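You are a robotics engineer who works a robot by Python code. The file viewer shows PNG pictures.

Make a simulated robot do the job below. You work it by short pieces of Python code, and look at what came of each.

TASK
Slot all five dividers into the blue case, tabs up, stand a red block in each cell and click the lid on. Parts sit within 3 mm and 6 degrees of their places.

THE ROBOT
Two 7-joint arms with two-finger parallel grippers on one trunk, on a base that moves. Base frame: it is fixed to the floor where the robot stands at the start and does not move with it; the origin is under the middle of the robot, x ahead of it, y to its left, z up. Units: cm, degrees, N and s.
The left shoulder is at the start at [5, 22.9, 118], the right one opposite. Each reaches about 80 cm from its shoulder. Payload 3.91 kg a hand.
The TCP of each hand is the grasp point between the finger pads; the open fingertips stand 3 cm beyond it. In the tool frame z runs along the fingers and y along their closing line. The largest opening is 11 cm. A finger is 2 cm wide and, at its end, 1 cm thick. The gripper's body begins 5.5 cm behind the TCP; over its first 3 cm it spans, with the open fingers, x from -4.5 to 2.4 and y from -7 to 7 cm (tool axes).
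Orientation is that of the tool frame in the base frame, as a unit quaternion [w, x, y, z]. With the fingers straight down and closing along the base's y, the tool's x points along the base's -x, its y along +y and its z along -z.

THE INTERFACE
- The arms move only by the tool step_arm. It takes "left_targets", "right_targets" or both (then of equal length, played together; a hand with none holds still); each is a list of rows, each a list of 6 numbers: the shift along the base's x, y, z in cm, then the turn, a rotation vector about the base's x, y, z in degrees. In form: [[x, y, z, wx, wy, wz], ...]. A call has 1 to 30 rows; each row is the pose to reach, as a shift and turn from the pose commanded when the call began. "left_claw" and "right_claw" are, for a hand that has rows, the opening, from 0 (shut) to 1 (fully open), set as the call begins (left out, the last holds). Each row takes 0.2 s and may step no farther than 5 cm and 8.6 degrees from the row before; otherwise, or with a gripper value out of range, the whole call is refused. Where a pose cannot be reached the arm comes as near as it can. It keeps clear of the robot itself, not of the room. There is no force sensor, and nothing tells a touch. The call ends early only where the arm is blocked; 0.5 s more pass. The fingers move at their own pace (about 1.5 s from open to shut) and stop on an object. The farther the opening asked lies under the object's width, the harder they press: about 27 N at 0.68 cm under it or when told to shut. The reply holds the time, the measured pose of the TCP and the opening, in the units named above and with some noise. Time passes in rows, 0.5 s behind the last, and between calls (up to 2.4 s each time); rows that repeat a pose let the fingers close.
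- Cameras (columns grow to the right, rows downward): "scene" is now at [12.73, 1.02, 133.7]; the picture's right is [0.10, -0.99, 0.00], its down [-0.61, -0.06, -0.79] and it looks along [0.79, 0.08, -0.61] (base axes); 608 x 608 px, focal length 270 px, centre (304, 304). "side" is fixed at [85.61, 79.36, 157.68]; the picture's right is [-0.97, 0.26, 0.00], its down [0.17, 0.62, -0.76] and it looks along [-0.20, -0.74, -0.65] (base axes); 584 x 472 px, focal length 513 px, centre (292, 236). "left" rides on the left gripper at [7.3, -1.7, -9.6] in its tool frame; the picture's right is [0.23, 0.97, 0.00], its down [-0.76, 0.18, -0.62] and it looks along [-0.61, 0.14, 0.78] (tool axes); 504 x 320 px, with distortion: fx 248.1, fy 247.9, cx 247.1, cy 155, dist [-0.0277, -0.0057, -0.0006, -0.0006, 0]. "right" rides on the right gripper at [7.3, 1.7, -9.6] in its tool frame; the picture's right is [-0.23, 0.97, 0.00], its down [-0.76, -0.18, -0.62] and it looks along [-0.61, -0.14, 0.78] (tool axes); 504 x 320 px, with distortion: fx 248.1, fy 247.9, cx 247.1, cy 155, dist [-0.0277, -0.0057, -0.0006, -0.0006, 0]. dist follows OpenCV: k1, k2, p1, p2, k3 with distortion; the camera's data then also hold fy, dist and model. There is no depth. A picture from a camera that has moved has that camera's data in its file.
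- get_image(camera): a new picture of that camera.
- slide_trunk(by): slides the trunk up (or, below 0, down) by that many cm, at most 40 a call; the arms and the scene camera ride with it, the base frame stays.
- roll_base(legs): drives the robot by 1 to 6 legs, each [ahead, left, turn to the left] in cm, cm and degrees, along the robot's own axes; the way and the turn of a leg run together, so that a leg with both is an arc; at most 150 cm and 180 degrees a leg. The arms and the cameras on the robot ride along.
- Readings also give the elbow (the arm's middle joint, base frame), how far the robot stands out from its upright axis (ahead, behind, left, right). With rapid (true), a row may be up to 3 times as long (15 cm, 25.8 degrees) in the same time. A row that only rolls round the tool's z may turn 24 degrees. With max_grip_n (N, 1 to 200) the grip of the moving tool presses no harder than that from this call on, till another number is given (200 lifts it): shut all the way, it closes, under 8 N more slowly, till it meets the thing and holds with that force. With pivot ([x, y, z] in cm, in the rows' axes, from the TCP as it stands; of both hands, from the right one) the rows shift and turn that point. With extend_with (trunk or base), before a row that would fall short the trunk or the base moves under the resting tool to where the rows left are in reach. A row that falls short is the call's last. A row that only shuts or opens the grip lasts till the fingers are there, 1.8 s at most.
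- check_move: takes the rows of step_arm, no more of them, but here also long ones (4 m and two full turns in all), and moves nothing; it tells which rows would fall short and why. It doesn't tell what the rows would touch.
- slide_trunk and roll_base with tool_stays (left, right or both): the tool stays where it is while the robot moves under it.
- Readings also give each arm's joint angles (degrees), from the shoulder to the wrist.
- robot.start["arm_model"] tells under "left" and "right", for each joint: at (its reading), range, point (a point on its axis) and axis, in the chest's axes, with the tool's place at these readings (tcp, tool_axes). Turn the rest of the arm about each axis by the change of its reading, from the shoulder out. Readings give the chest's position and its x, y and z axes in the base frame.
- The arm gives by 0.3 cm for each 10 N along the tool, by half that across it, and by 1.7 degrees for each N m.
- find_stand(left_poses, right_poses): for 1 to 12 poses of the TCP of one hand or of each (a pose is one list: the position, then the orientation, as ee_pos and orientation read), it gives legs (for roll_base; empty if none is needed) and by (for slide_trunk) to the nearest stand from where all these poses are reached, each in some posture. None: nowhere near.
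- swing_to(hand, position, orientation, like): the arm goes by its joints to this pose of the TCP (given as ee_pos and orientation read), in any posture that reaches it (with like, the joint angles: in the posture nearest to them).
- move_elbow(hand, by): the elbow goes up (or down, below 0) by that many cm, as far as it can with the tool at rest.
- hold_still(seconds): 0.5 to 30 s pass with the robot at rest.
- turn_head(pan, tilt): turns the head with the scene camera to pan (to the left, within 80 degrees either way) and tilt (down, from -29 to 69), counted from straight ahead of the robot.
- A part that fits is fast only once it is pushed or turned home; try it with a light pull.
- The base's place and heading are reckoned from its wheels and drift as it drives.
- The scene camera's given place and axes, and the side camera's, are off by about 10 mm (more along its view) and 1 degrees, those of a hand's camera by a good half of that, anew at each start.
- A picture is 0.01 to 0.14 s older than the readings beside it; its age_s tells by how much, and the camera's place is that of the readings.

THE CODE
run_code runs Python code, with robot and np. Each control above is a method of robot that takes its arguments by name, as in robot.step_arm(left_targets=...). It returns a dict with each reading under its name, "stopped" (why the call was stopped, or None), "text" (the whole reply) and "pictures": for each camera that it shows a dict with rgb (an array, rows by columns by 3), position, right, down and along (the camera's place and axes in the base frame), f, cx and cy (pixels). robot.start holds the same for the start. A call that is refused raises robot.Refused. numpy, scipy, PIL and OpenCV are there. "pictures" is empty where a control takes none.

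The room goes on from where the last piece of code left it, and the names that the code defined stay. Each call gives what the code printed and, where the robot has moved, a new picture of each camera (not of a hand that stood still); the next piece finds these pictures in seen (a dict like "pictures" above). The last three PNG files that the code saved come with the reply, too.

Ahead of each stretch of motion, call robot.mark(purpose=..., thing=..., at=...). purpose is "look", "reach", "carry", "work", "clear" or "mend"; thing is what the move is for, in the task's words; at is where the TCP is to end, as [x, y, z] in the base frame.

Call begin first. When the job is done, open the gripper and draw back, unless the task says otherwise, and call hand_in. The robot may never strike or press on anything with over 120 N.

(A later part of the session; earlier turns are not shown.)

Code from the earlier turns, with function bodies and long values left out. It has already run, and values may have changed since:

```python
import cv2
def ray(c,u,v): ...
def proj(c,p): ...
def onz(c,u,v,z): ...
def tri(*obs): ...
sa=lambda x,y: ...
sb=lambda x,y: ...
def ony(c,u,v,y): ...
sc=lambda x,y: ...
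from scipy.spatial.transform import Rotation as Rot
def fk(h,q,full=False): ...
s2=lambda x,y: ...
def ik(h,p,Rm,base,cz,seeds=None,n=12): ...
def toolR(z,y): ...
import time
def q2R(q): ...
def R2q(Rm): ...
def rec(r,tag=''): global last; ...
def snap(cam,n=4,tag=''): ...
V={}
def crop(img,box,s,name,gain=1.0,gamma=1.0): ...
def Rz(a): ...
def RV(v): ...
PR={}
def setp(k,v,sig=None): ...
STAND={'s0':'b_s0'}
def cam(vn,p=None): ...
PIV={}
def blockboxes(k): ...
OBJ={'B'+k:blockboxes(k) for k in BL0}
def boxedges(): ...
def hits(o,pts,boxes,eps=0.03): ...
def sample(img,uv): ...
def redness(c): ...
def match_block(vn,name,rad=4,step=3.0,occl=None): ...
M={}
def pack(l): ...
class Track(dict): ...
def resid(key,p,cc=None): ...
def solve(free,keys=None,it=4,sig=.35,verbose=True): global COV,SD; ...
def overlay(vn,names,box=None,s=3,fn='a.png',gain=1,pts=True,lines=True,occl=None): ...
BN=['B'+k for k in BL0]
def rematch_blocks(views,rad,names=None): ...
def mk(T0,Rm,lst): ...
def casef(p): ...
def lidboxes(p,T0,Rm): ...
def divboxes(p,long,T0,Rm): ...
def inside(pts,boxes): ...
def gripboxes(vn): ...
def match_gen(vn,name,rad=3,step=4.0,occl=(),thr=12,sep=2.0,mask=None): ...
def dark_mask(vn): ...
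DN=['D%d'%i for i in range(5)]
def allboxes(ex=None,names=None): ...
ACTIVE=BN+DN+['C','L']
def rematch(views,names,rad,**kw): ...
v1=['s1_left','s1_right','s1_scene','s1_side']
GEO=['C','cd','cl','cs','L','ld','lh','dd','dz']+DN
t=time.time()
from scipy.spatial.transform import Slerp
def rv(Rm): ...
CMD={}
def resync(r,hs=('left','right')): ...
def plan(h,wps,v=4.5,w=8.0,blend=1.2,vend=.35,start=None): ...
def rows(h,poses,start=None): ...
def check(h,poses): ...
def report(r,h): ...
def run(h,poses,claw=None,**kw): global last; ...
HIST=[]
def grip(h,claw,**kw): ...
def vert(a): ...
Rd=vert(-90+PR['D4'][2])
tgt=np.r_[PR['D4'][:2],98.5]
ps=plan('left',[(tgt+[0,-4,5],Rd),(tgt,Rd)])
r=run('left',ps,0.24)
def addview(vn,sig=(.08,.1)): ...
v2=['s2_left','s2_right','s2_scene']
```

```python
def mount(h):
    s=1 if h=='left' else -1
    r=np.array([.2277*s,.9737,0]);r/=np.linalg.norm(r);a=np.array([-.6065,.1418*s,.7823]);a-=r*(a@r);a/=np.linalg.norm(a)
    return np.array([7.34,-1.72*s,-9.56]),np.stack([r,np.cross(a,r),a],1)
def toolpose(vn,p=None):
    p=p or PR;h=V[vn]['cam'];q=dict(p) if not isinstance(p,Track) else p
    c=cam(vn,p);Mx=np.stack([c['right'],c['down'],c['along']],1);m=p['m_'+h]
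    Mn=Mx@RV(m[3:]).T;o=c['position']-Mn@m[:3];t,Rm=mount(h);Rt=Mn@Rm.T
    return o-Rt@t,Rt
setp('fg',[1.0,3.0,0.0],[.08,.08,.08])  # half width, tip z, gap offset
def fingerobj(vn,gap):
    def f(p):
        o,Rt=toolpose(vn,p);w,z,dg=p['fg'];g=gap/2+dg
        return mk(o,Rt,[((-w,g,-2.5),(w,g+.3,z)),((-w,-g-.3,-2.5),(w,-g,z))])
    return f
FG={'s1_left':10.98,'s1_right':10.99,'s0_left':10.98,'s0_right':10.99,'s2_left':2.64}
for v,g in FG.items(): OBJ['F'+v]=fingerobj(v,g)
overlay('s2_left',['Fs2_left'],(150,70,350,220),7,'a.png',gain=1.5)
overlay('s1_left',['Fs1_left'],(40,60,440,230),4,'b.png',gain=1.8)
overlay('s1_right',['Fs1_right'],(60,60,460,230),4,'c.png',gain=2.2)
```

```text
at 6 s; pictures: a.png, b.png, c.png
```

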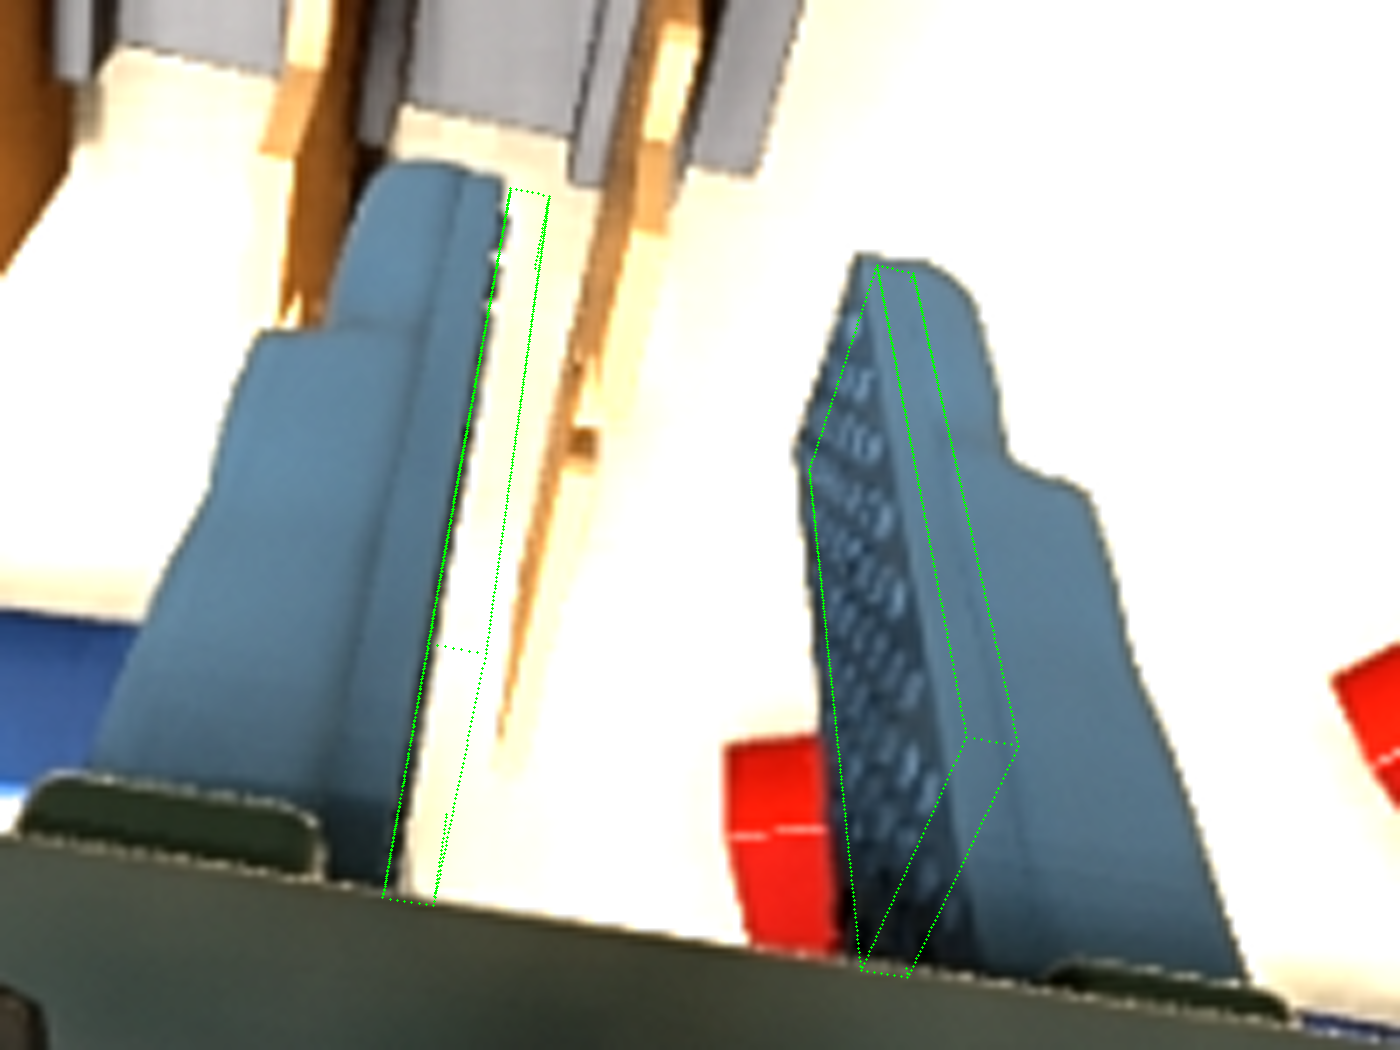

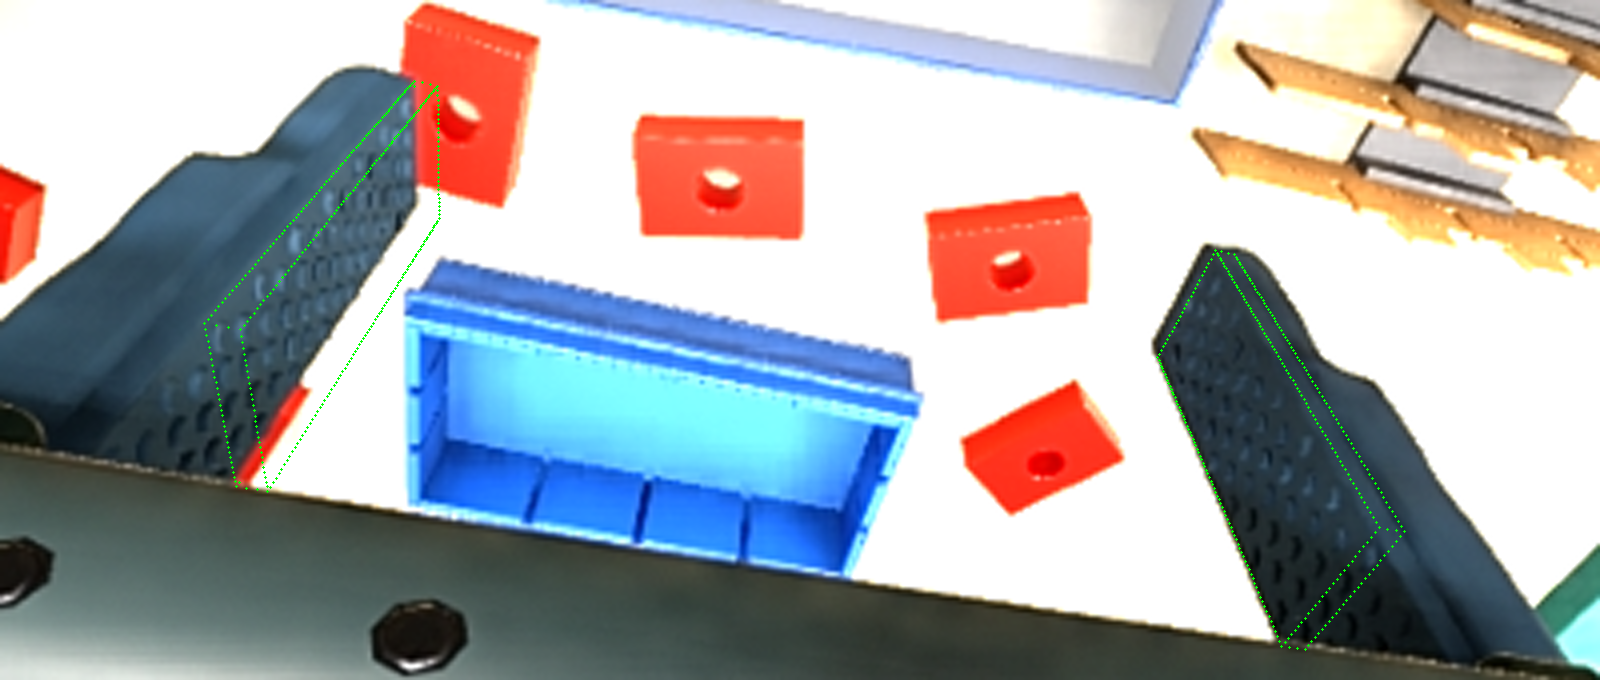

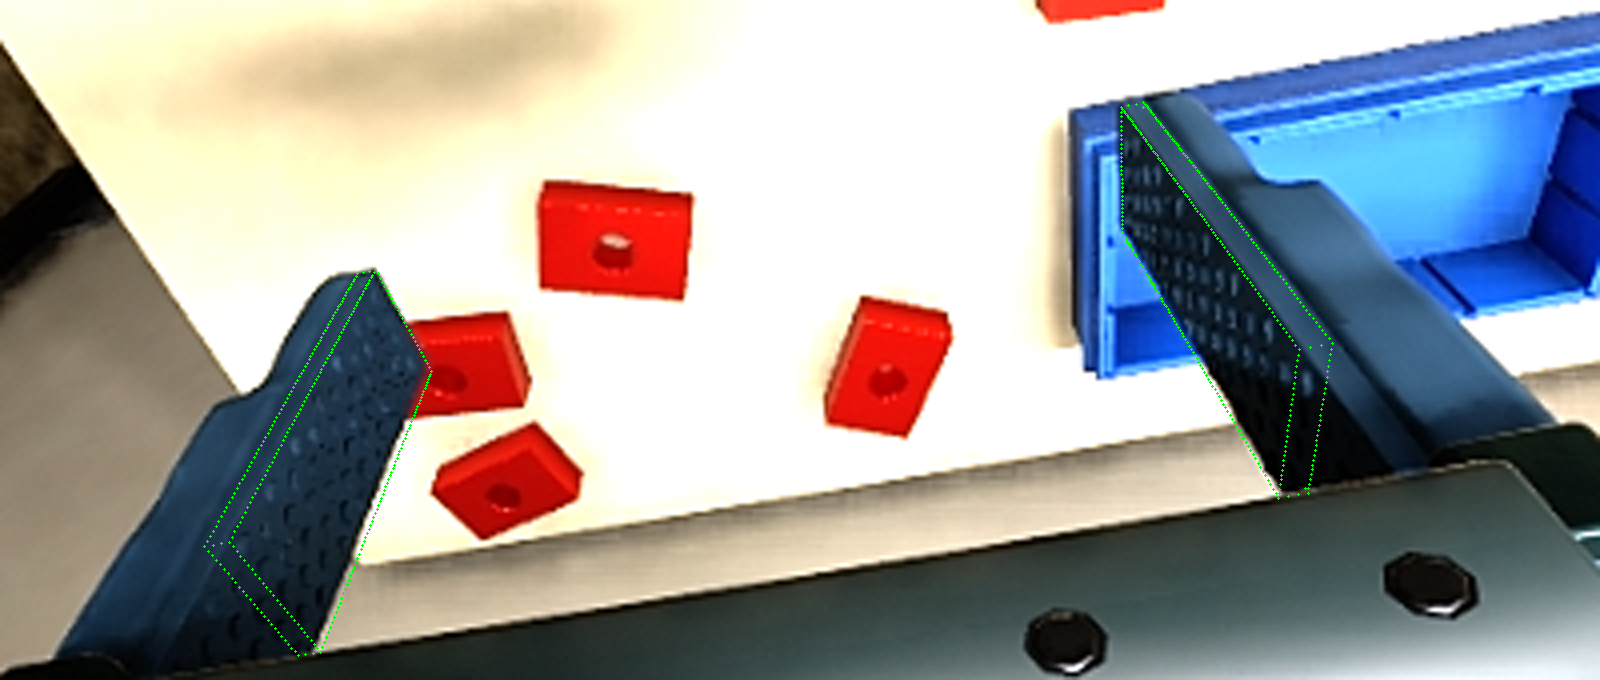

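```python
def addcorners(vn,box,s,lst):
    out=[]
    for side,front,X,Y in lst:
        uv=np.array([(X+.5)/s-.5+box[0],(Y+.5)/s-.5+box[1]])
        bi=0 if side>0 else 1;loc=np.array([front,-side,1.])
        for nn in([1.,0],[0,1.]): out+=[(bi,loc,uv,np.array(nn))]*2
    M[vn,'F'+vn]=pack(out)
addcorners('s2_left',(150,70),7,[(-1,1,500,178),(1,1,857,254),(1,-1,795,452)])
addcorners('s1_left',(40,60),4,[(-1,1,413,80),(-1,-1,416,206),(1,1,1208,245),(1,-1,1153,346)])
addcorners('s1_right',(60,60),4,[(-1,1,375,268),(-1,-1,430,371),(1,1,1121,104),(1,-1,1122,228)])
setp('b_s1',[.15,0,0],[.15,.15,.08]);STAND['s1']='b_s1';PIV['b_s1']=[36.3,-13.7,0]
def dark_mask(vn):
    im=V[vn]['rgb'];R_,G_,B_=im[...,0],im[...,1],im[...,2]
    m=((im.max(2)<150)&(B_<1.55*G_+5)&(R_<G_-.06*G_+3)).astype(np.uint8)
    m=cv2.morphologyEx(m,cv2.MORPH_OPEN,np.ones((5,5),np.uint8))
    H,W=m.shape;u,v=np.meshgrid(np.arange(W),np.arange(H))
    body=(v>166+(u-20)*.150) if V[vn]['cam']=='left' else (v>230-(u-70)*.155)
    m|=body.astype(np.uint8);m=cv2.morphologyEx(m,cv2.MORPH_CLOSE,np.ones((5,5),np.uint8))
    n,lab=cv2.connectedComponents(m);m=lab==lab[-5,250]
    return cv2.dilate(m.astype(np.uint8),np.ones((7,7),np.uint8))>0
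for v in V:
    if V[v]['cam'] in('left','right'): V[v]['mask']=dark_mask(v)
for k in('left','right','scene','side'):
    for o in'CDL': setp('e_'+k+o,[0],[.3])
PR['cl'][:]=[.45,3.65,3.95]
t=time.time()
rematch_blocks(v2,4);rematch(['s2_left'],['L']+DN,5,step=6)
solve(list(PR),sig=.7,it=2)
for rad in(3,1.5):
    rematch_blocks(v2,2);rematch(['s2_left'],['L']+DN,rad,step=5)
    if rad<2: rematch(v1+['s2_scene'],['C','L']+DN,1.5,step=4)
    solve(list(PR),sig=.3,it=2)
print(time.time()-t)
for k in PR:
    if k[0]!='e': print(k,PR[k],SD[k])
overlay('s2_left',['L','Fs2_left']+DN+BN,(0,0,420,220),3.6,'a.png')
```

```text
n 5347 median abs 0.134 >1px 0.037
n 5420 median abs 0.118 >1px 0.031
n 5163 median abs 0.117 >1px 0.024
12.636635780334473
m_left [ 0.25  0.4   0.43  0.38 -0.32  0.38] [0.02 0.05 0.09 0.08 0.08 0.08]
m_right [ 0.08  0.11 -0.38  0.15 -0.05  0.59] [0.03 0.05 0.09 0.08 0.08 0.08]
m_scene [-0.24  0.8  -1.    0.19  0.13 -0.31] [0.08 0.09 0.1  0.07 0.09 0.07]
m_side [ 0.61  0.05  0.52  0.3  -0.43  0.43] [0.13 0.1  0.17 0.03 0.07 0.06]
b_s0 [-0.05 -0.06  0.14] [0.1  0.14 0.1 ]
zt [83.77] [0.12]
bd [7.49 4.99 2.42] [0.02 0.02 0.02]
BA [ 95.08  19.38 139.49] [0.07 0.07 0.24]
BB [ 83.73  13.34 111.3 ] [0.06 0.06 0.27]
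BC [ 82.64  -0.77 101.28] [0.06 0.06 0.26]
BD [ 81.87 -12.31 173.89] [0.07 0.06 0.24]
BE [103.18 -24.77 153.19] [0.1  0.08 0.37]
BF [ 91.88 -36.8   70.23] [0.09 0.09 0.32]
BG [106.46 -48.48 106.28] [0.12 0.11 0.47]
BH [ 97.32 -48.14  83.78] [0.11 0.11 0.48]
BI [ 73.35 -26.35  89.45] [0.07 0.07 0.26]
BJ [ 73.43 -38.2   22.16] [0.08 0.09 0.27]
BK [ 68.89 -51.59  34.7 ] [0.1  0.11 0.24]
BL [ 58.65 -21.47  93.39] [0.07 0.08 0.39]
v_s0_scene [-0.01  0.    0.01  0.01 -0.01 -0.  ] [0.05 0.06 0.05 0.06 0.06 0.07]
v_s0_right [ 0.01  0.01  0.02  0.04 -0.05  0.02] [0.05 0.05 0.05 0.06 0.06 0.07]
v_s0_left [-0.   -0.01  0.01 -0.02 -0.   -0.02] [0.06 0.06 0.06 0.07 0.07 0.07]
v_s1_left [-0.02 -0.06  0.08 -0.01  0.01  0.05] [0.05 0.05 0.04 0.06 0.06 0.06]
v_s1_right [ 0.01  0.07 -0.01 -0.02  0.01 -0.02] [0.05 0.05 0.04 0.06 0.06 0.06]
v_s1_scene [-0.01 -0.01 -0.   -0.01  0.01 -0.01] [0.05 0.05 0.05 0.05 0.06 0.06]
C [97.28 -1.72 -1.53] [0.07 0.06 0.1 ]
cd [ 6.37 12.31  5.27  5.64 11.6   0.33] [0.02 0.03 0.02 0.02 0.03 0.03]
cl [0.4 3.6 4. ] [0.3 0.5 0.5]
cs [0.52 0.4  3.95 5.89] [0.05 0.13 0.04 0.02]
L [67.92  3.8   3.19] [0.06 0.06 0.09]
ld [ 6.77 12.7   4.53  0.23] [0.02 0.03 0.05 0.04]
lh [0.64 4.43 1.28] [0.02 0.03 0.05]
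dd [ 0.41  4.91 11.86  5.9   1.19  1.8   0.55] [0.01 0.02 0.04 0.02 0.01 0.01 0.03]
dz [0.52] [0.03]
D0 [59.99 31.54 -0.73 -0.02] [0.07 0.08 0.13 0.16]
D1 [63.94 31.47 -0.62  0.31] [0.07 0.08 0.11 0.13]
D2 [67.95 31.41 -0.67  0.2 ] [0.07 0.07 0.11 0.14]
D3 [71.96 31.39 -0.68 -0.05] [0.07 0.08 0.09 0.1 ]
D4 [75.91 31.33 -0.64  0.4 ] [0.07 0.07 0.09 0.1 ]
v_s2_left [ 0.02  0.01 -0.1   0.02 -0.02 -0.07] [0.07 0.07 0.05 0.08 0.07 0.07]
v_s2_right [-0.02 -0.02 -0.08  0.03  0.07  0.02] [0.06 0.06 0.04 0.06 0.07 0.07]
v_s2_scene [ 0.02  0.01 -0.02 -0.01  0.    0.03] [0.06 0.06 0.05 0.06 0.06 0.06]
fg [0.97 3.01 0.08] [0.01 0.08 0.02]
b_s1 [0.04 0.01 0.04] [0.06 0.07 0.05]
at 6 s; pictures: a.png
```

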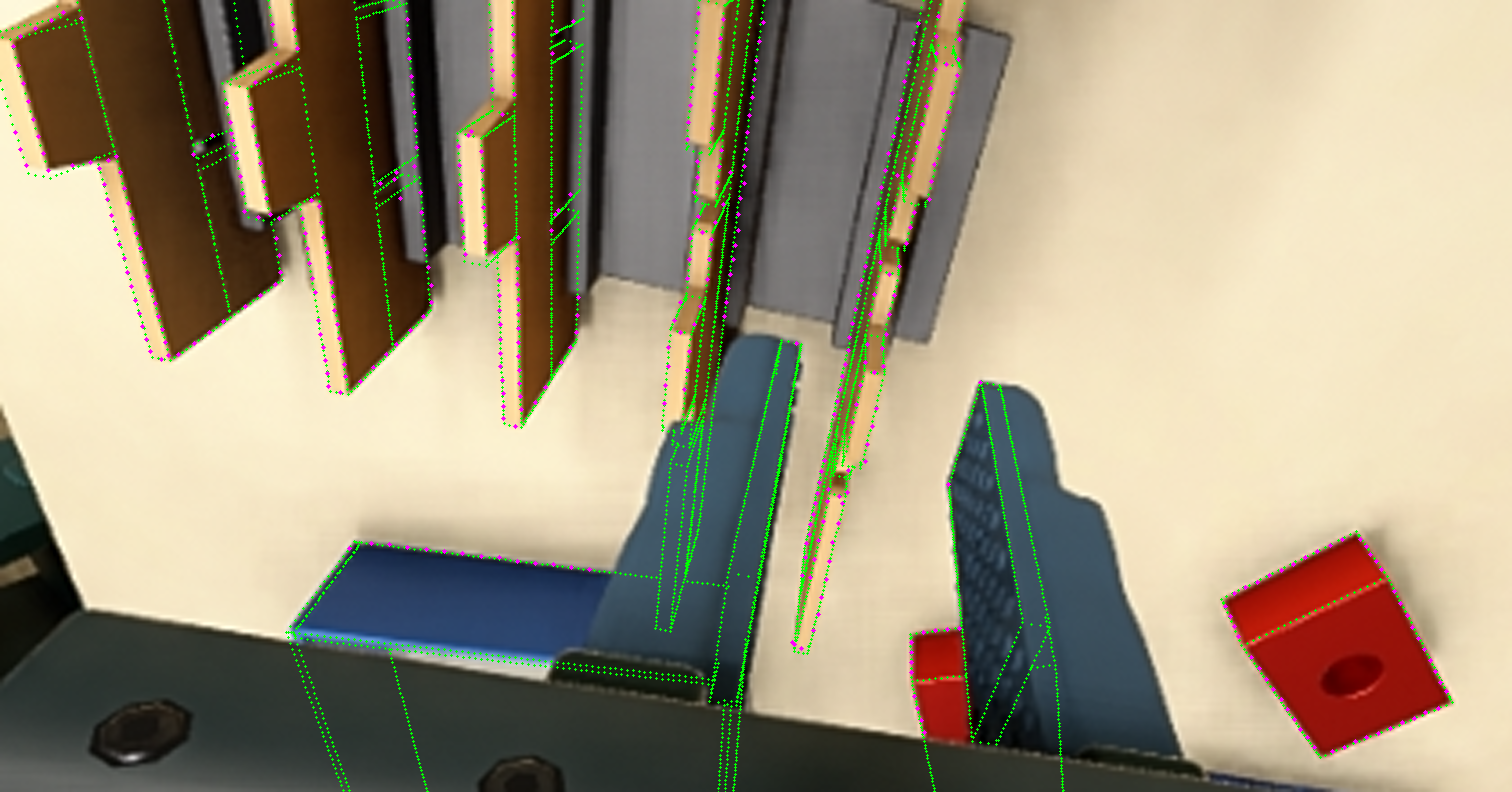

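```python
def trim(vn):
    h=V[vn]['cam'];o,Rt=toolpose(vn);p,Rm=CMD[h];print('seen-cmd',o-p,rv(Rt@Rm.T));return o,Rt
CMD['left']=trim('s2_left')
Rd=vert(-90+PR['D4'][2]);g=np.r_[PR['D4'][:2],89.8]
ps=plan('left',[(g+[0,0,5],Rd,3),(g,Rd,2)])
r=run('left',ps)
snap('left',4,'s3');addview('s3_left')
rematch_blocks(['s3_left'],3)
for rad in(4,1.5):
    rematch(['s3_left'],['L']+DN,rad,step=5);solve(['v_s3_left'],[k for k in M if k[0]=='s3_left'],it=2)
print(PR['v_s3_left'],SD['v_s3_left']);trim('s3_left')
overlay('s3_left',['L']+DN+BN,(0,0,420,220),3.6,'a.png')
```

```text
seen-cmd [ 0.08 -0.04  0.01] [-0.16 -0.29  0.05]
left t 8.1 stop None cmd [75.91 31.33 89.8 ] err [-0.01  0.05  0.14] rot [-0.16  0.33  0.32] gap 2.64 q [80.5, 80.4, -95.7, 99.9, 85.9, -75.6, -70.6] chest 118.1
n 393 median abs 1.217 >1px 0.603
n 350 median abs 0.234 >1px 0.077
[ 0.08 -0.05 -0.02 -0.01 -0.05 -0.01] [0.01 0.01 0.01 0.06 0.04 0.03]
seen-cmd [ 0.   -0.07 -0.  ] [-0.04  0.22  0.23]
at 8 s; pictures: scene, left, side, a.png
```

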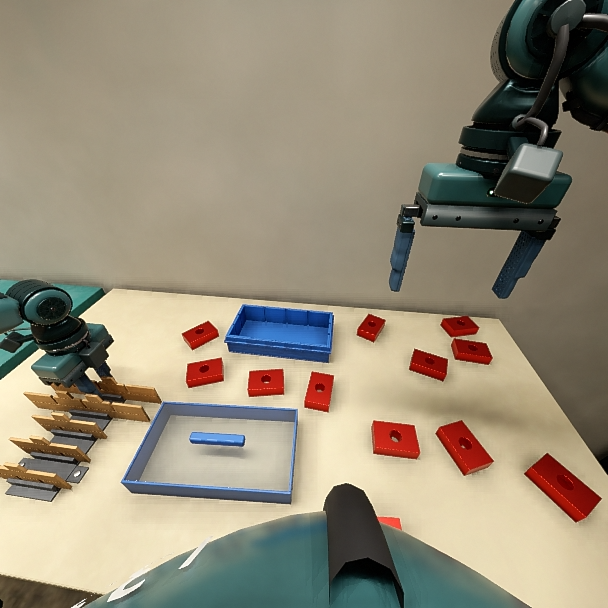

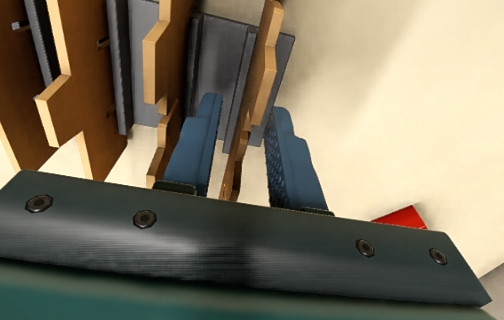

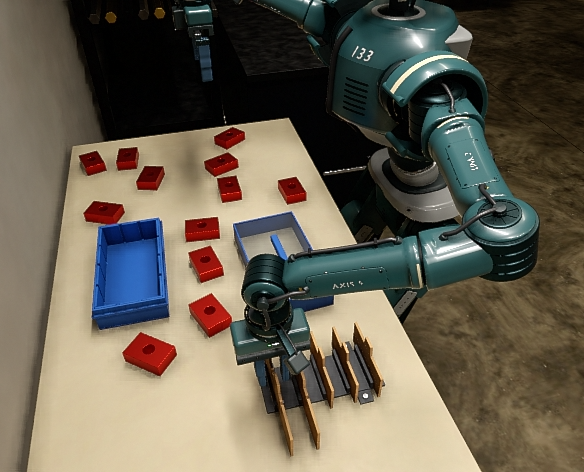

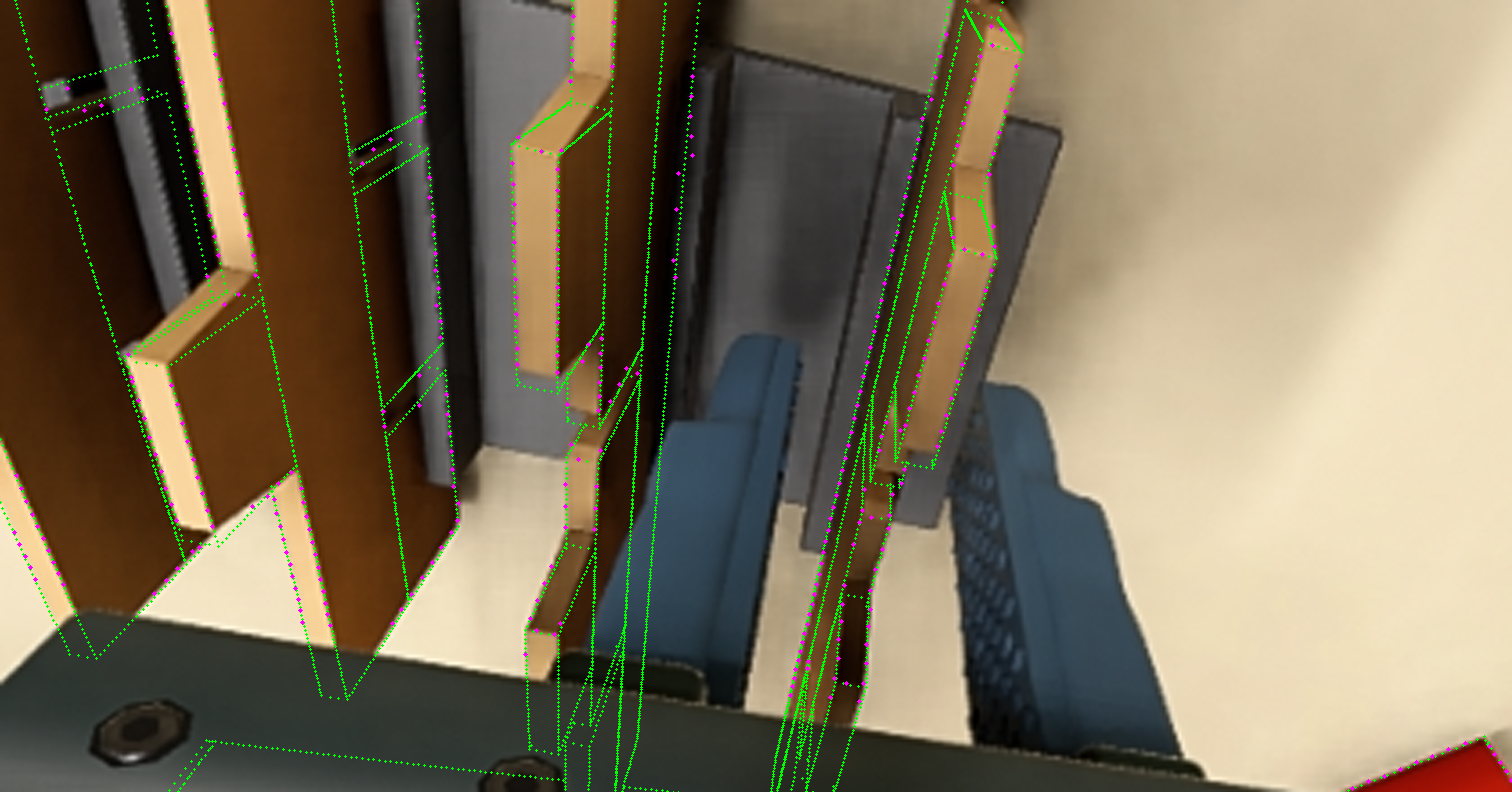

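```python
def edgeok(name,bi,loc):
    if name[0]=='D':
        long=int(name[1])>2
        if bi>=(5 if long else 4): return loc[2]>.999
        if long and bi>0 and abs(abs(loc[1])-1)<1e-6 and False: return False
    return True
def rematch(views,names,rad,**kw):
    for v in views:
        for b in names:
            m=[x for x in match_gen(v,b,rad,occl=allboxes(b,V[v].get('active')),**kw) if edgeok(b,x[0],x[1])]
            if len(m)>=3: M[v,b]=pack(m)
            else: M.pop((v,b),None)
PR['dd'][4]=1.1
rematch(['s1_left','s1_side','s1_scene','s2_scene'],DN,1.5,step=3)
for rad in (3,1.5):
    rematch(['s2_left','s3_left'],DN,rad,step=4);solve(list(PR),sig=.3,it=2)
for k in ['m_left','zt','dd','dz','cs','C','cd','fg','v_s2_left','v_s3_left']+DN: print(k,PR[k],SD[k])
o,Rt=trim('s3_left');print('tool',o,'div in tool',Rt.T@(np.r_[PR['D4'][:2],PR['zt'][0]+PR['dz'][0]]-o))
overlay('s3_left',['L']+DN+BN,(0,0,420,220),3.6,'a.png')
```

```text
n 5962 median abs 0.119 >1px 0.04
n 5925 median abs 0.117 >1px 0.029
m_left [ 0.25  0.41  0.41  0.4  -0.3   0.36] [0.02 0.05 0.09 0.07 0.07 0.07]
zt [83.75] [0.11]
dd [ 0.4   4.9  11.88  5.92  1.09  1.8   0.59] [0.   0.02 0.03 0.02 0.01 0.01 0.02]
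dz [0.55] [0.03]
cs [0.52 0.4  3.9  5.89] [0.05 0.13 0.02 0.02]
C [97.26 -1.68 -1.52] [0.06 0.06 0.09]
cd [ 6.37 12.32  5.27  5.65 11.6   0.33] [0.02 0.03 0.02 0.02 0.03 0.03]
fg [0.97 3.01 0.08] [0.01 0.08 0.02]
v_s2_left [-0.01  0.02 -0.09  0.09 -0.01 -0.08] [0.05 0.05 0.04 0.07 0.06 0.06]
v_s3_left [ 0.05 -0.02 -0.02 -0.04 -0.02  0.03] [0.05 0.05 0.04 0.07 0.06 0.06]
D0 [59.96 31.59 -0.75 -0.19] [0.06 0.06 0.12 0.14]
D1 [63.91 31.53 -0.61  0.27] [0.06 0.06 0.1  0.11]
D2 [67.9  31.49 -0.64  0.24] [0.05 0.06 0.09 0.09]
D3 [71.92 31.49 -0.67 -0.  ] [0.05 0.06 0.08 0.07]
D4 [75.89 31.37 -0.62  0.31] [0.05 0.06 0.08 0.06]
seen-cmd [-0.02 -0.05  0.  ] [-0.07  0.26  0.27]
tool [75.89 31.28 89.8 ] div in tool [0.1  0.02 5.5 ]
at 8 s; pictures: a.png
```

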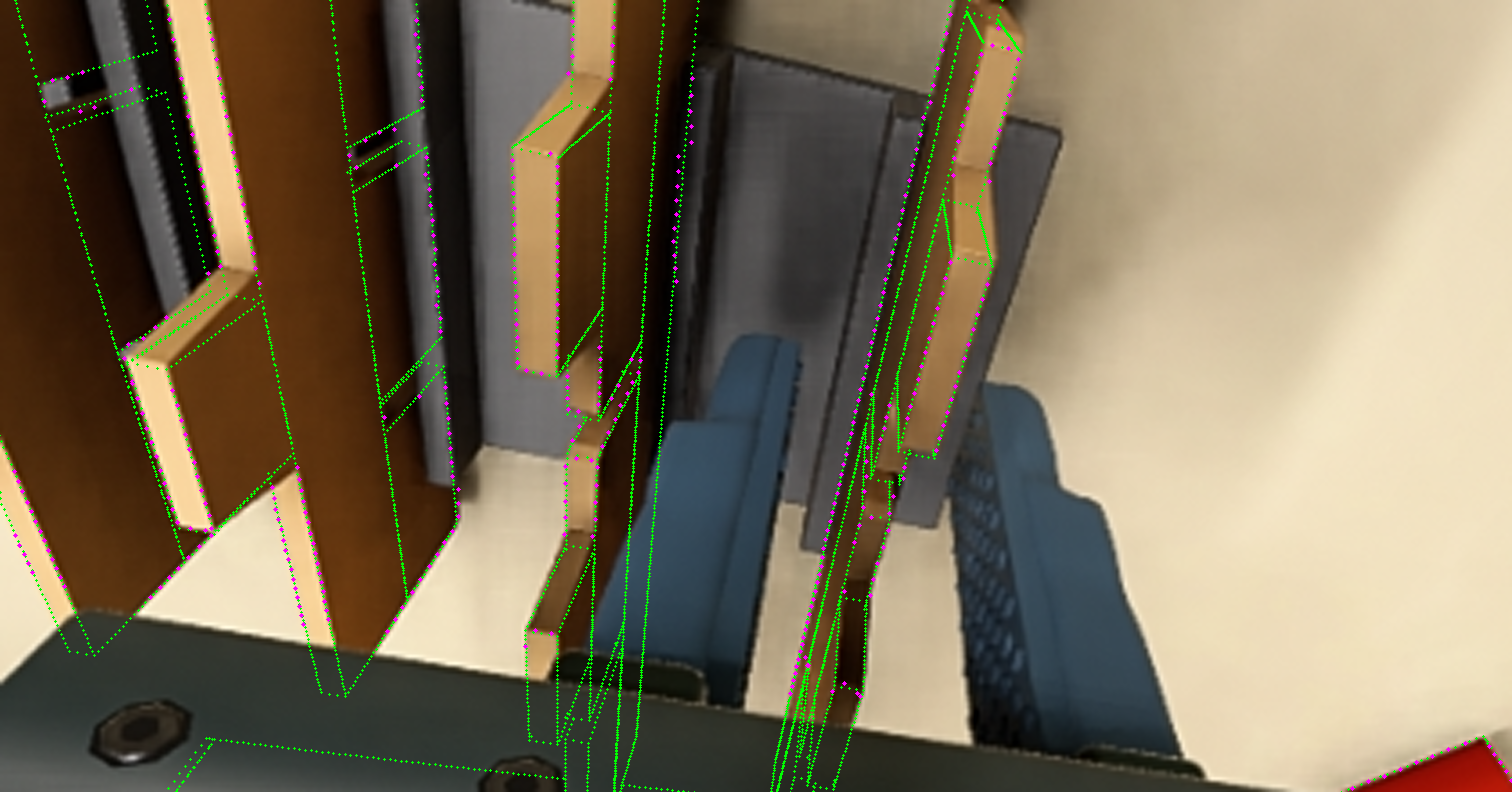

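```python
def cpt(x,y,z): return np.r_[PR['C'][:2],PR['zt'][0]]+Rz(PR['C'][2])@[x,y,z]
Rc=vert(-90+PR['C'][2])
hov=cpt(1.95,0,5.27+1.3+5.5);p0,R0=CMD['left']
ps=plan('left',[(p0+[0,0,3],R0,2),(p0+[0.5,-.7,8.5],R0,3.5),(hov+[-1,1.5,2.4],Rc),(hov,Rc,2)])
print(len(ps),check('left',ps+[(cpt(1.95,0,5.8),Rc)]))
r=grip('left',0)
snap('left',4,'s4')
robot.mark(purpose='carry',thing='long divider',at=list(cpt(1.95,0,5.85).round(1)))
if 0.1<r['left_finger_gap']<0.5: r=run('left',ps)
for k in['left','scene','side','right']: snap(k,4,'s5')
```

```text
16 every row is in reach
left t 9.5 stop None cmd [75.91 31.33 89.8 ] err [-0.02  0.03  0.15] rot [ 0.24  0.08 -0.09] gap 0.36 q [80.4, 80.4, -95.7, 100.2, 85.5, -75.6, -70.5] chest 118.1
left t 13.2 stop None cmd [99.21 -1.73 95.82] err [ 0.13 -0.16 -0.01] rot [0.33 0.32 0.06] gap 0.36 q [87.9, 6.8, -93.0, 36.2, 91.3, -86.8, -62.4] chest 118.09
at 13 s; pictures: scene, left, side
```

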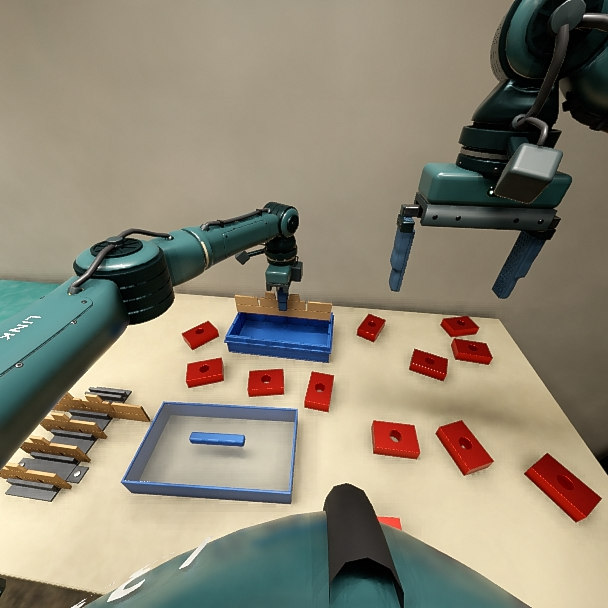

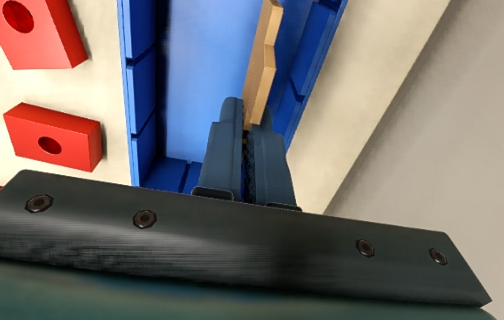

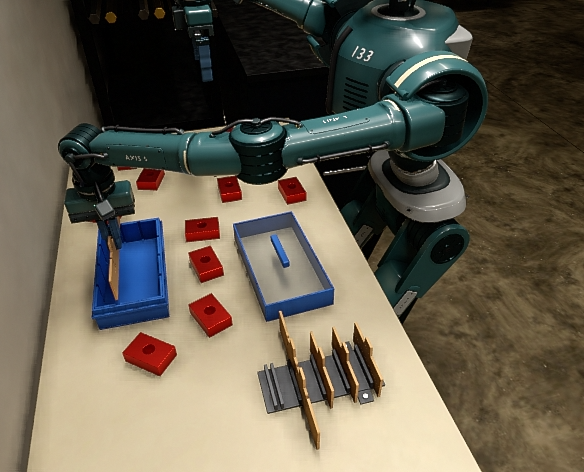

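```python
def helddiv(name,long,pos,Rm,sig=(.25,.6)):
    setp(name,np.r_[pos,0,0,0],[sig[0]]*3+[sig[1]]*3);R0D[name]=Rm
    OBJ[name]=lambda p:divboxes(p,long,p[name][:3].copy(),RV(p[name][3:])@Rm)
R0D={}
def incase(name):
    Rc_=Rz(PR['C'][2]);return Rc_.T@(PR[name][:3]-cpt(0,0,0)),rv(Rc_.T@RV(PR[name][3:])@R0D[name])
def newviews(tag,cams,active):
    vs=[tag+'_'+k for k in cams]
    for v in vs: addview(v);V[v]['active']=list(active)
    return vs
for v in V: V[v].setdefault('active',list(ACTIVE))
ACTIVE=[a for a in ACTIVE if a!='D4']
helddiv('D4a',True,CMD['left'][0]+[0,.1,-5.5],Rz(PR['C'][2]))
vs=newviews('s5',['left','scene','side','right'],ACTIVE+['D4a'])
rematch_blocks(['s5_left','s5_scene','s5_right'],3)
for rad in(3,2,1.5):
    rematch(vs,['C','D4a'],rad,step=4)
    solve(['D4a','v_s5_left','v_s5_scene','v_s5_right','C','cd','cs','cl'],[k for k in M if k[0][:2]=='s5' or k[1]=='C'],sig=.3,it=2)
for k in ['D4a','v_s5_left','v_s5_scene','v_s5_right','C','cd','cs','cl']: print(k,PR[k],SD[k])
print(incase('D4a'));trim('s5_left')
overlay('s5_left',['C','D4a']+BN,(0,0,420,220),3.6,'a.png')
overlay('s5_side',['C','D4a'],(85,210,180,335),9,'b.png',gain=1.3)
overlay('s5_right',['C','D4a'],(320,55,490,190),8,'c.png',gain=1.5)
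```

```text
n 2401 median abs 0.133 >1px 0.038
n 2520 median abs 0.118 >1px 0.027
n 2366 median abs 0.116 >1px 0.03
D4a [99.12 -1.66 90.19  0.14  0.59  0.01] [0.01 0.03 0.03 0.21 0.08 0.1 ]
v_s5_left [-0.08  0.06 -0.17 -0.08  0.03  0.11] [0.02 0.02 0.02 0.05 0.05 0.03]
v_s5_scene [ 0.01  0.02 -0.02 -0.   -0.01  0.02] [0.03 0.04 0.03 0.03 0.04 0.02]
v_s5_right [-0.01 -0.02 -0.08  0.04  0.07  0.02] [0.04 0.03 0.02 0.03 0.05 0.02]
C [97.26 -1.69 -1.5 ] [0.01 0.01 0.03]
cd [ 6.38 12.32  5.29  5.66 11.6   0.32] [0.01 0.01 0.01 0.01 0.01 0.02]
cs [0.51 0.4  3.94 5.95] [0.02 0.02 0.03 0.02]
cl [0.4 3.6 4. ] [0.3 0.5 0.5]
(array([1.86, 0.08, 6.44]), array([ 0.13,  0.59, -0.01]))
seen-cmd [-0.05 -0.15 -0.08] [0.2  0.36 0.04]
at 13 s; pictures: a.png, b.png, c.png
```

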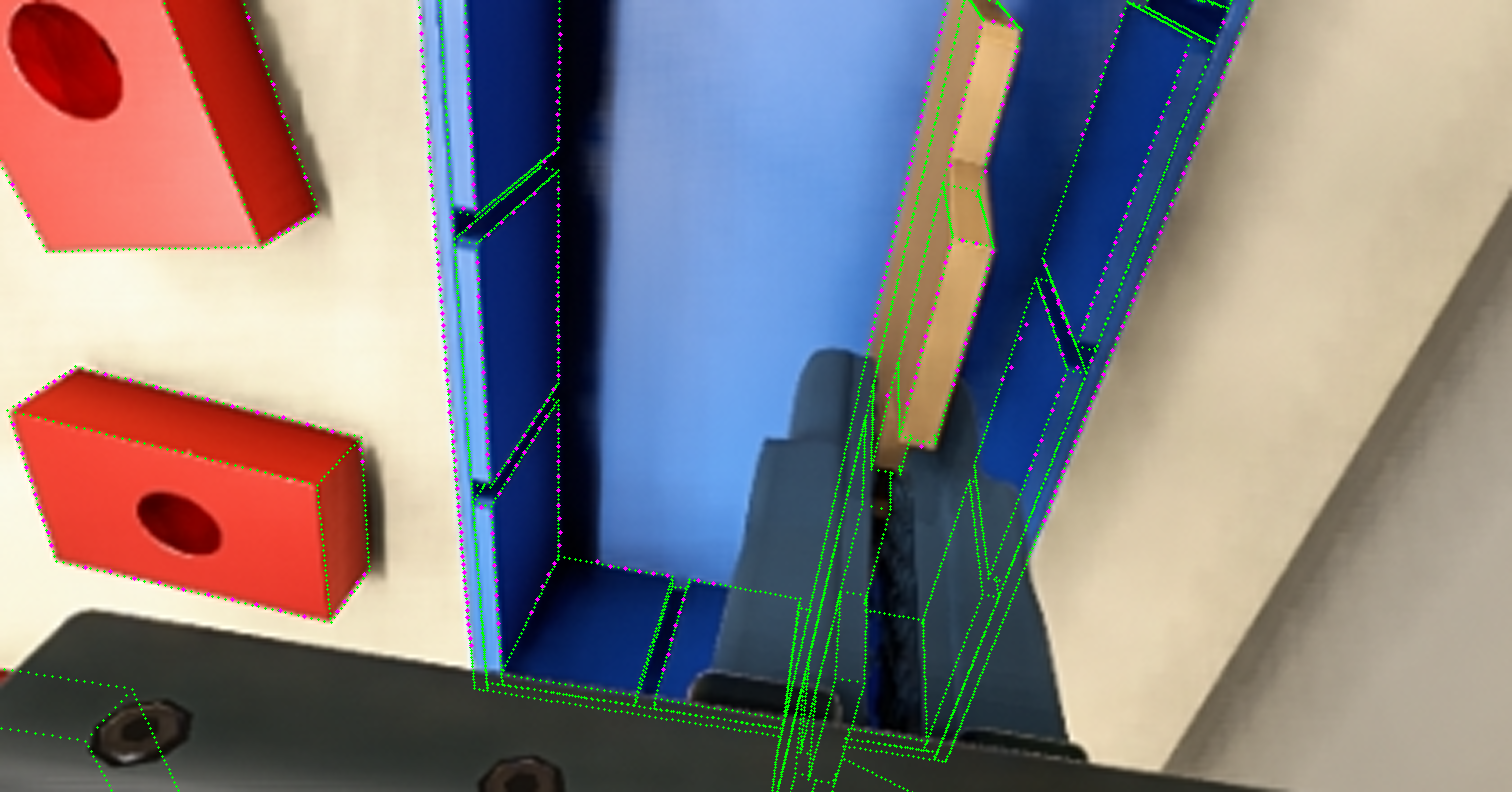

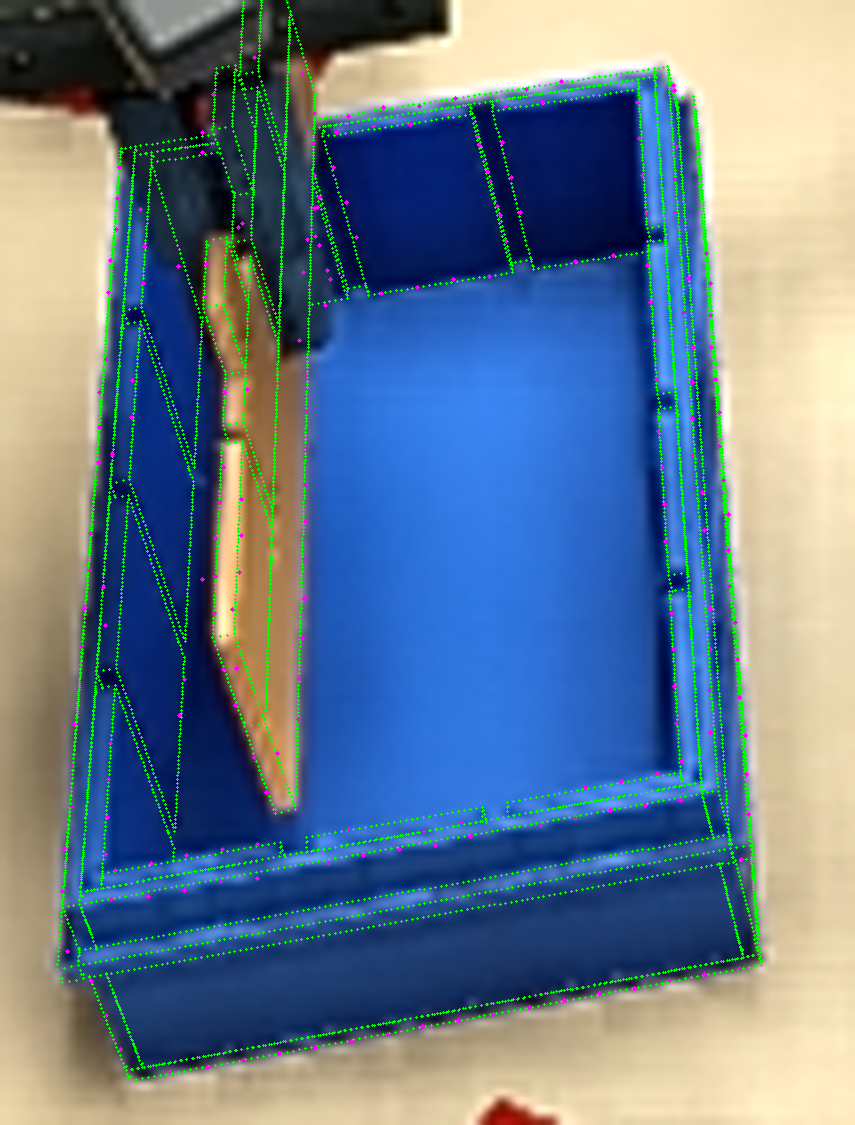

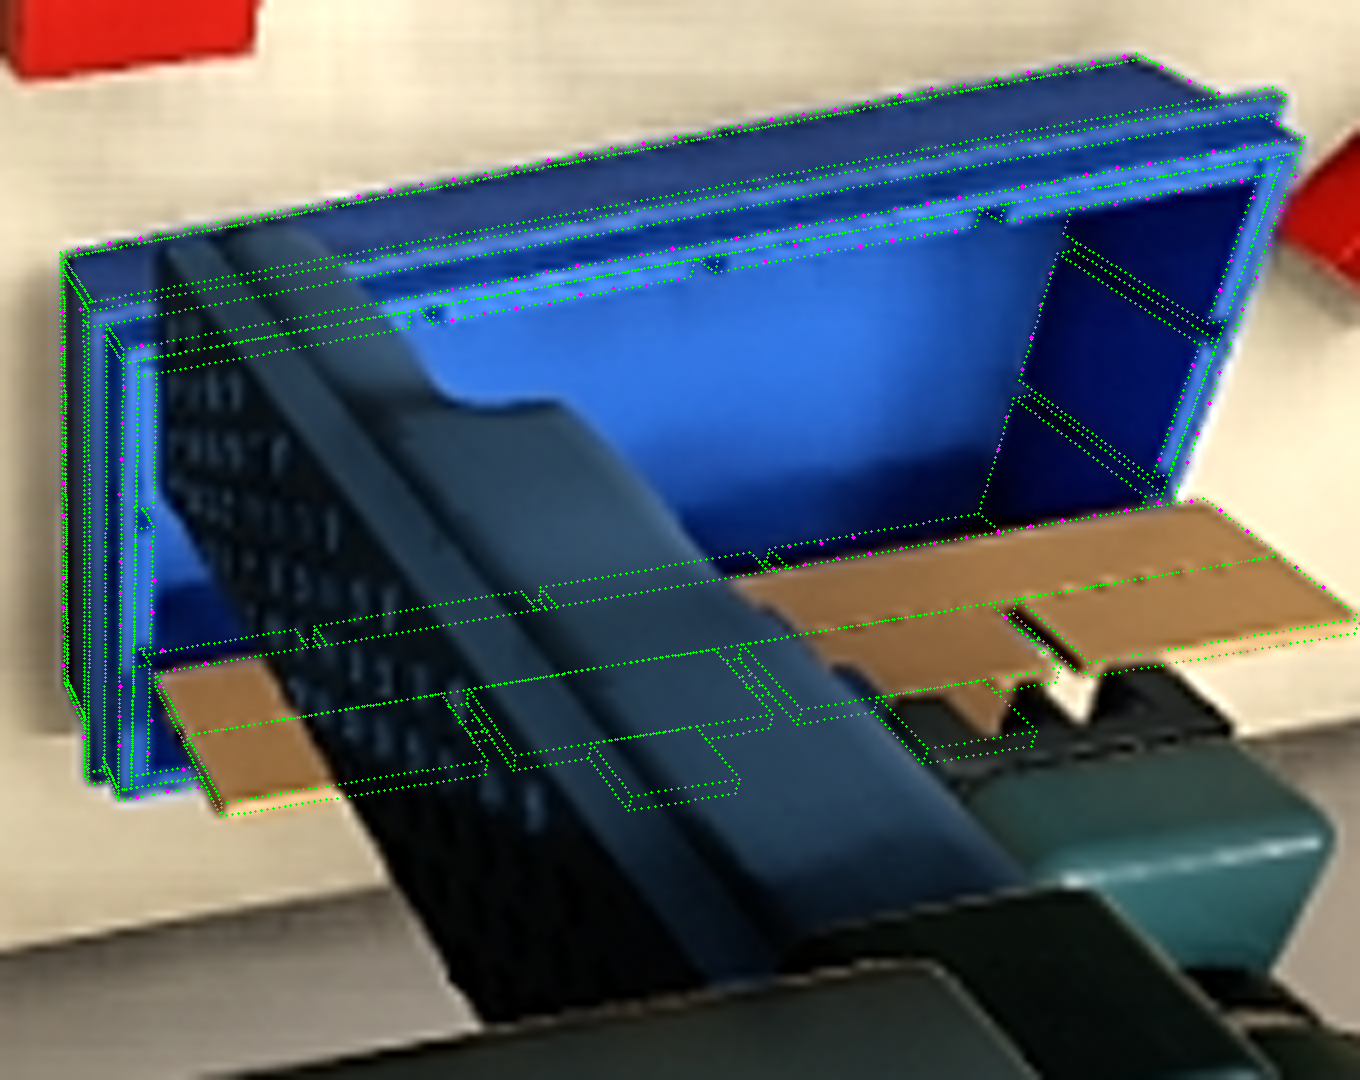

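```python
def steer(h,pnow,Rnow,pdes,Rdes):
    p,Rm=CMD[h];dR=Rdes@Rnow.T;return pdes+dR@(p-pnow),dR@Rm
def objpose(name): return PR[name][:3].copy(),RV(PR[name][3:])@R0D[name]
pn,Rn=objpose('D4a');RC=Rz(PR['C'][2])
a=steer('left',pn,Rn,cpt(1.96,0,5.8),RC);b=steer('left',pn,Rn,cpt(1.96,0,4.6),RC)
r=run('left',plan('left',[(*a,.5),(*b,.6)],blend=.6))
def fitheld(tag,name,long,pos,Rm,cams=('left','scene','side','right'),h='left',rads=(3,1.5),casefree=True):
    for k in cams: snap(k,3,tag)
    helddiv(name,long,pos,Rm);vs=newviews(tag,cams,ACTIVE+[name])
    cn='C'+tag;setp(cn,PR['C'],[.1,.1,.2]);OBJ[cn]=lambda p:casef({'C':p[cn],**{k:p[k] for k in('cd','cl','cs','zt')}})
    for v in vs: V[v]['active']=[a if a!='C' else cn for a in V[v]['active']]
    rematch_blocks([v for v in vs if 'side' not in v],3,[b for b in BN if b in ACTIVE])
    for rad in rads:
        rematch(vs,[cn,name]+[a for a in ACTIVE if a[0]=='D' and len(a)>2],rad,step=4)
        solve([name,cn]+['v_'+v for v in vs if 'side' not in v],[k for k in M if k[0] in vs],sig=.3,it=2,verbose=False)
    Rc_=Rz(PR[cn][2]);o=np.r_[PR[cn][:2],PR['zt'][0]]
    print('case',PR[cn],'div in case',Rc_.T@(PR[name][:3]-o),rv(Rc_.T@objpose(name)[1]),'sd',SD[name])
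    if h in cams: trim(tag+'_'+h)
    return cn
cn=fitheld('s6','D4b',True,cpt(1.96,0,4.6),RC)
overlay('s6_side',[cn,'D4b'],(85,210,180,335),9,'b.png',gain=1.3,lines=False,pts=False)
overlay('s6_right',[cn,'D4b'],(320,55,490,190),8,'c.png',gain=1.5,lines=False,pts=False)
```

```text
left t 14.6 stop None cmd [99.26 -1.8  93.98] err [-0.04  0.06  0.05] rot [ 0.06  0.34 -0.12] gap 0.36 q [86.0, 7.3, -92.9, 36.9, 90.3, -84.5, -62.1] chest 118.09
case [97.26 -1.69 -1.47] div in case [1.91 0.1  4.6 ] [-0.19 -0.09  0.02] sd [0.01 0.03 0.03 0.22 0.08 0.1 ]
seen-cmd [-0.1  -0.05 -0.09] [-0.12  0.29  0.13]
at 15 s; pictures: scene, left, side, b.png, c.png
```

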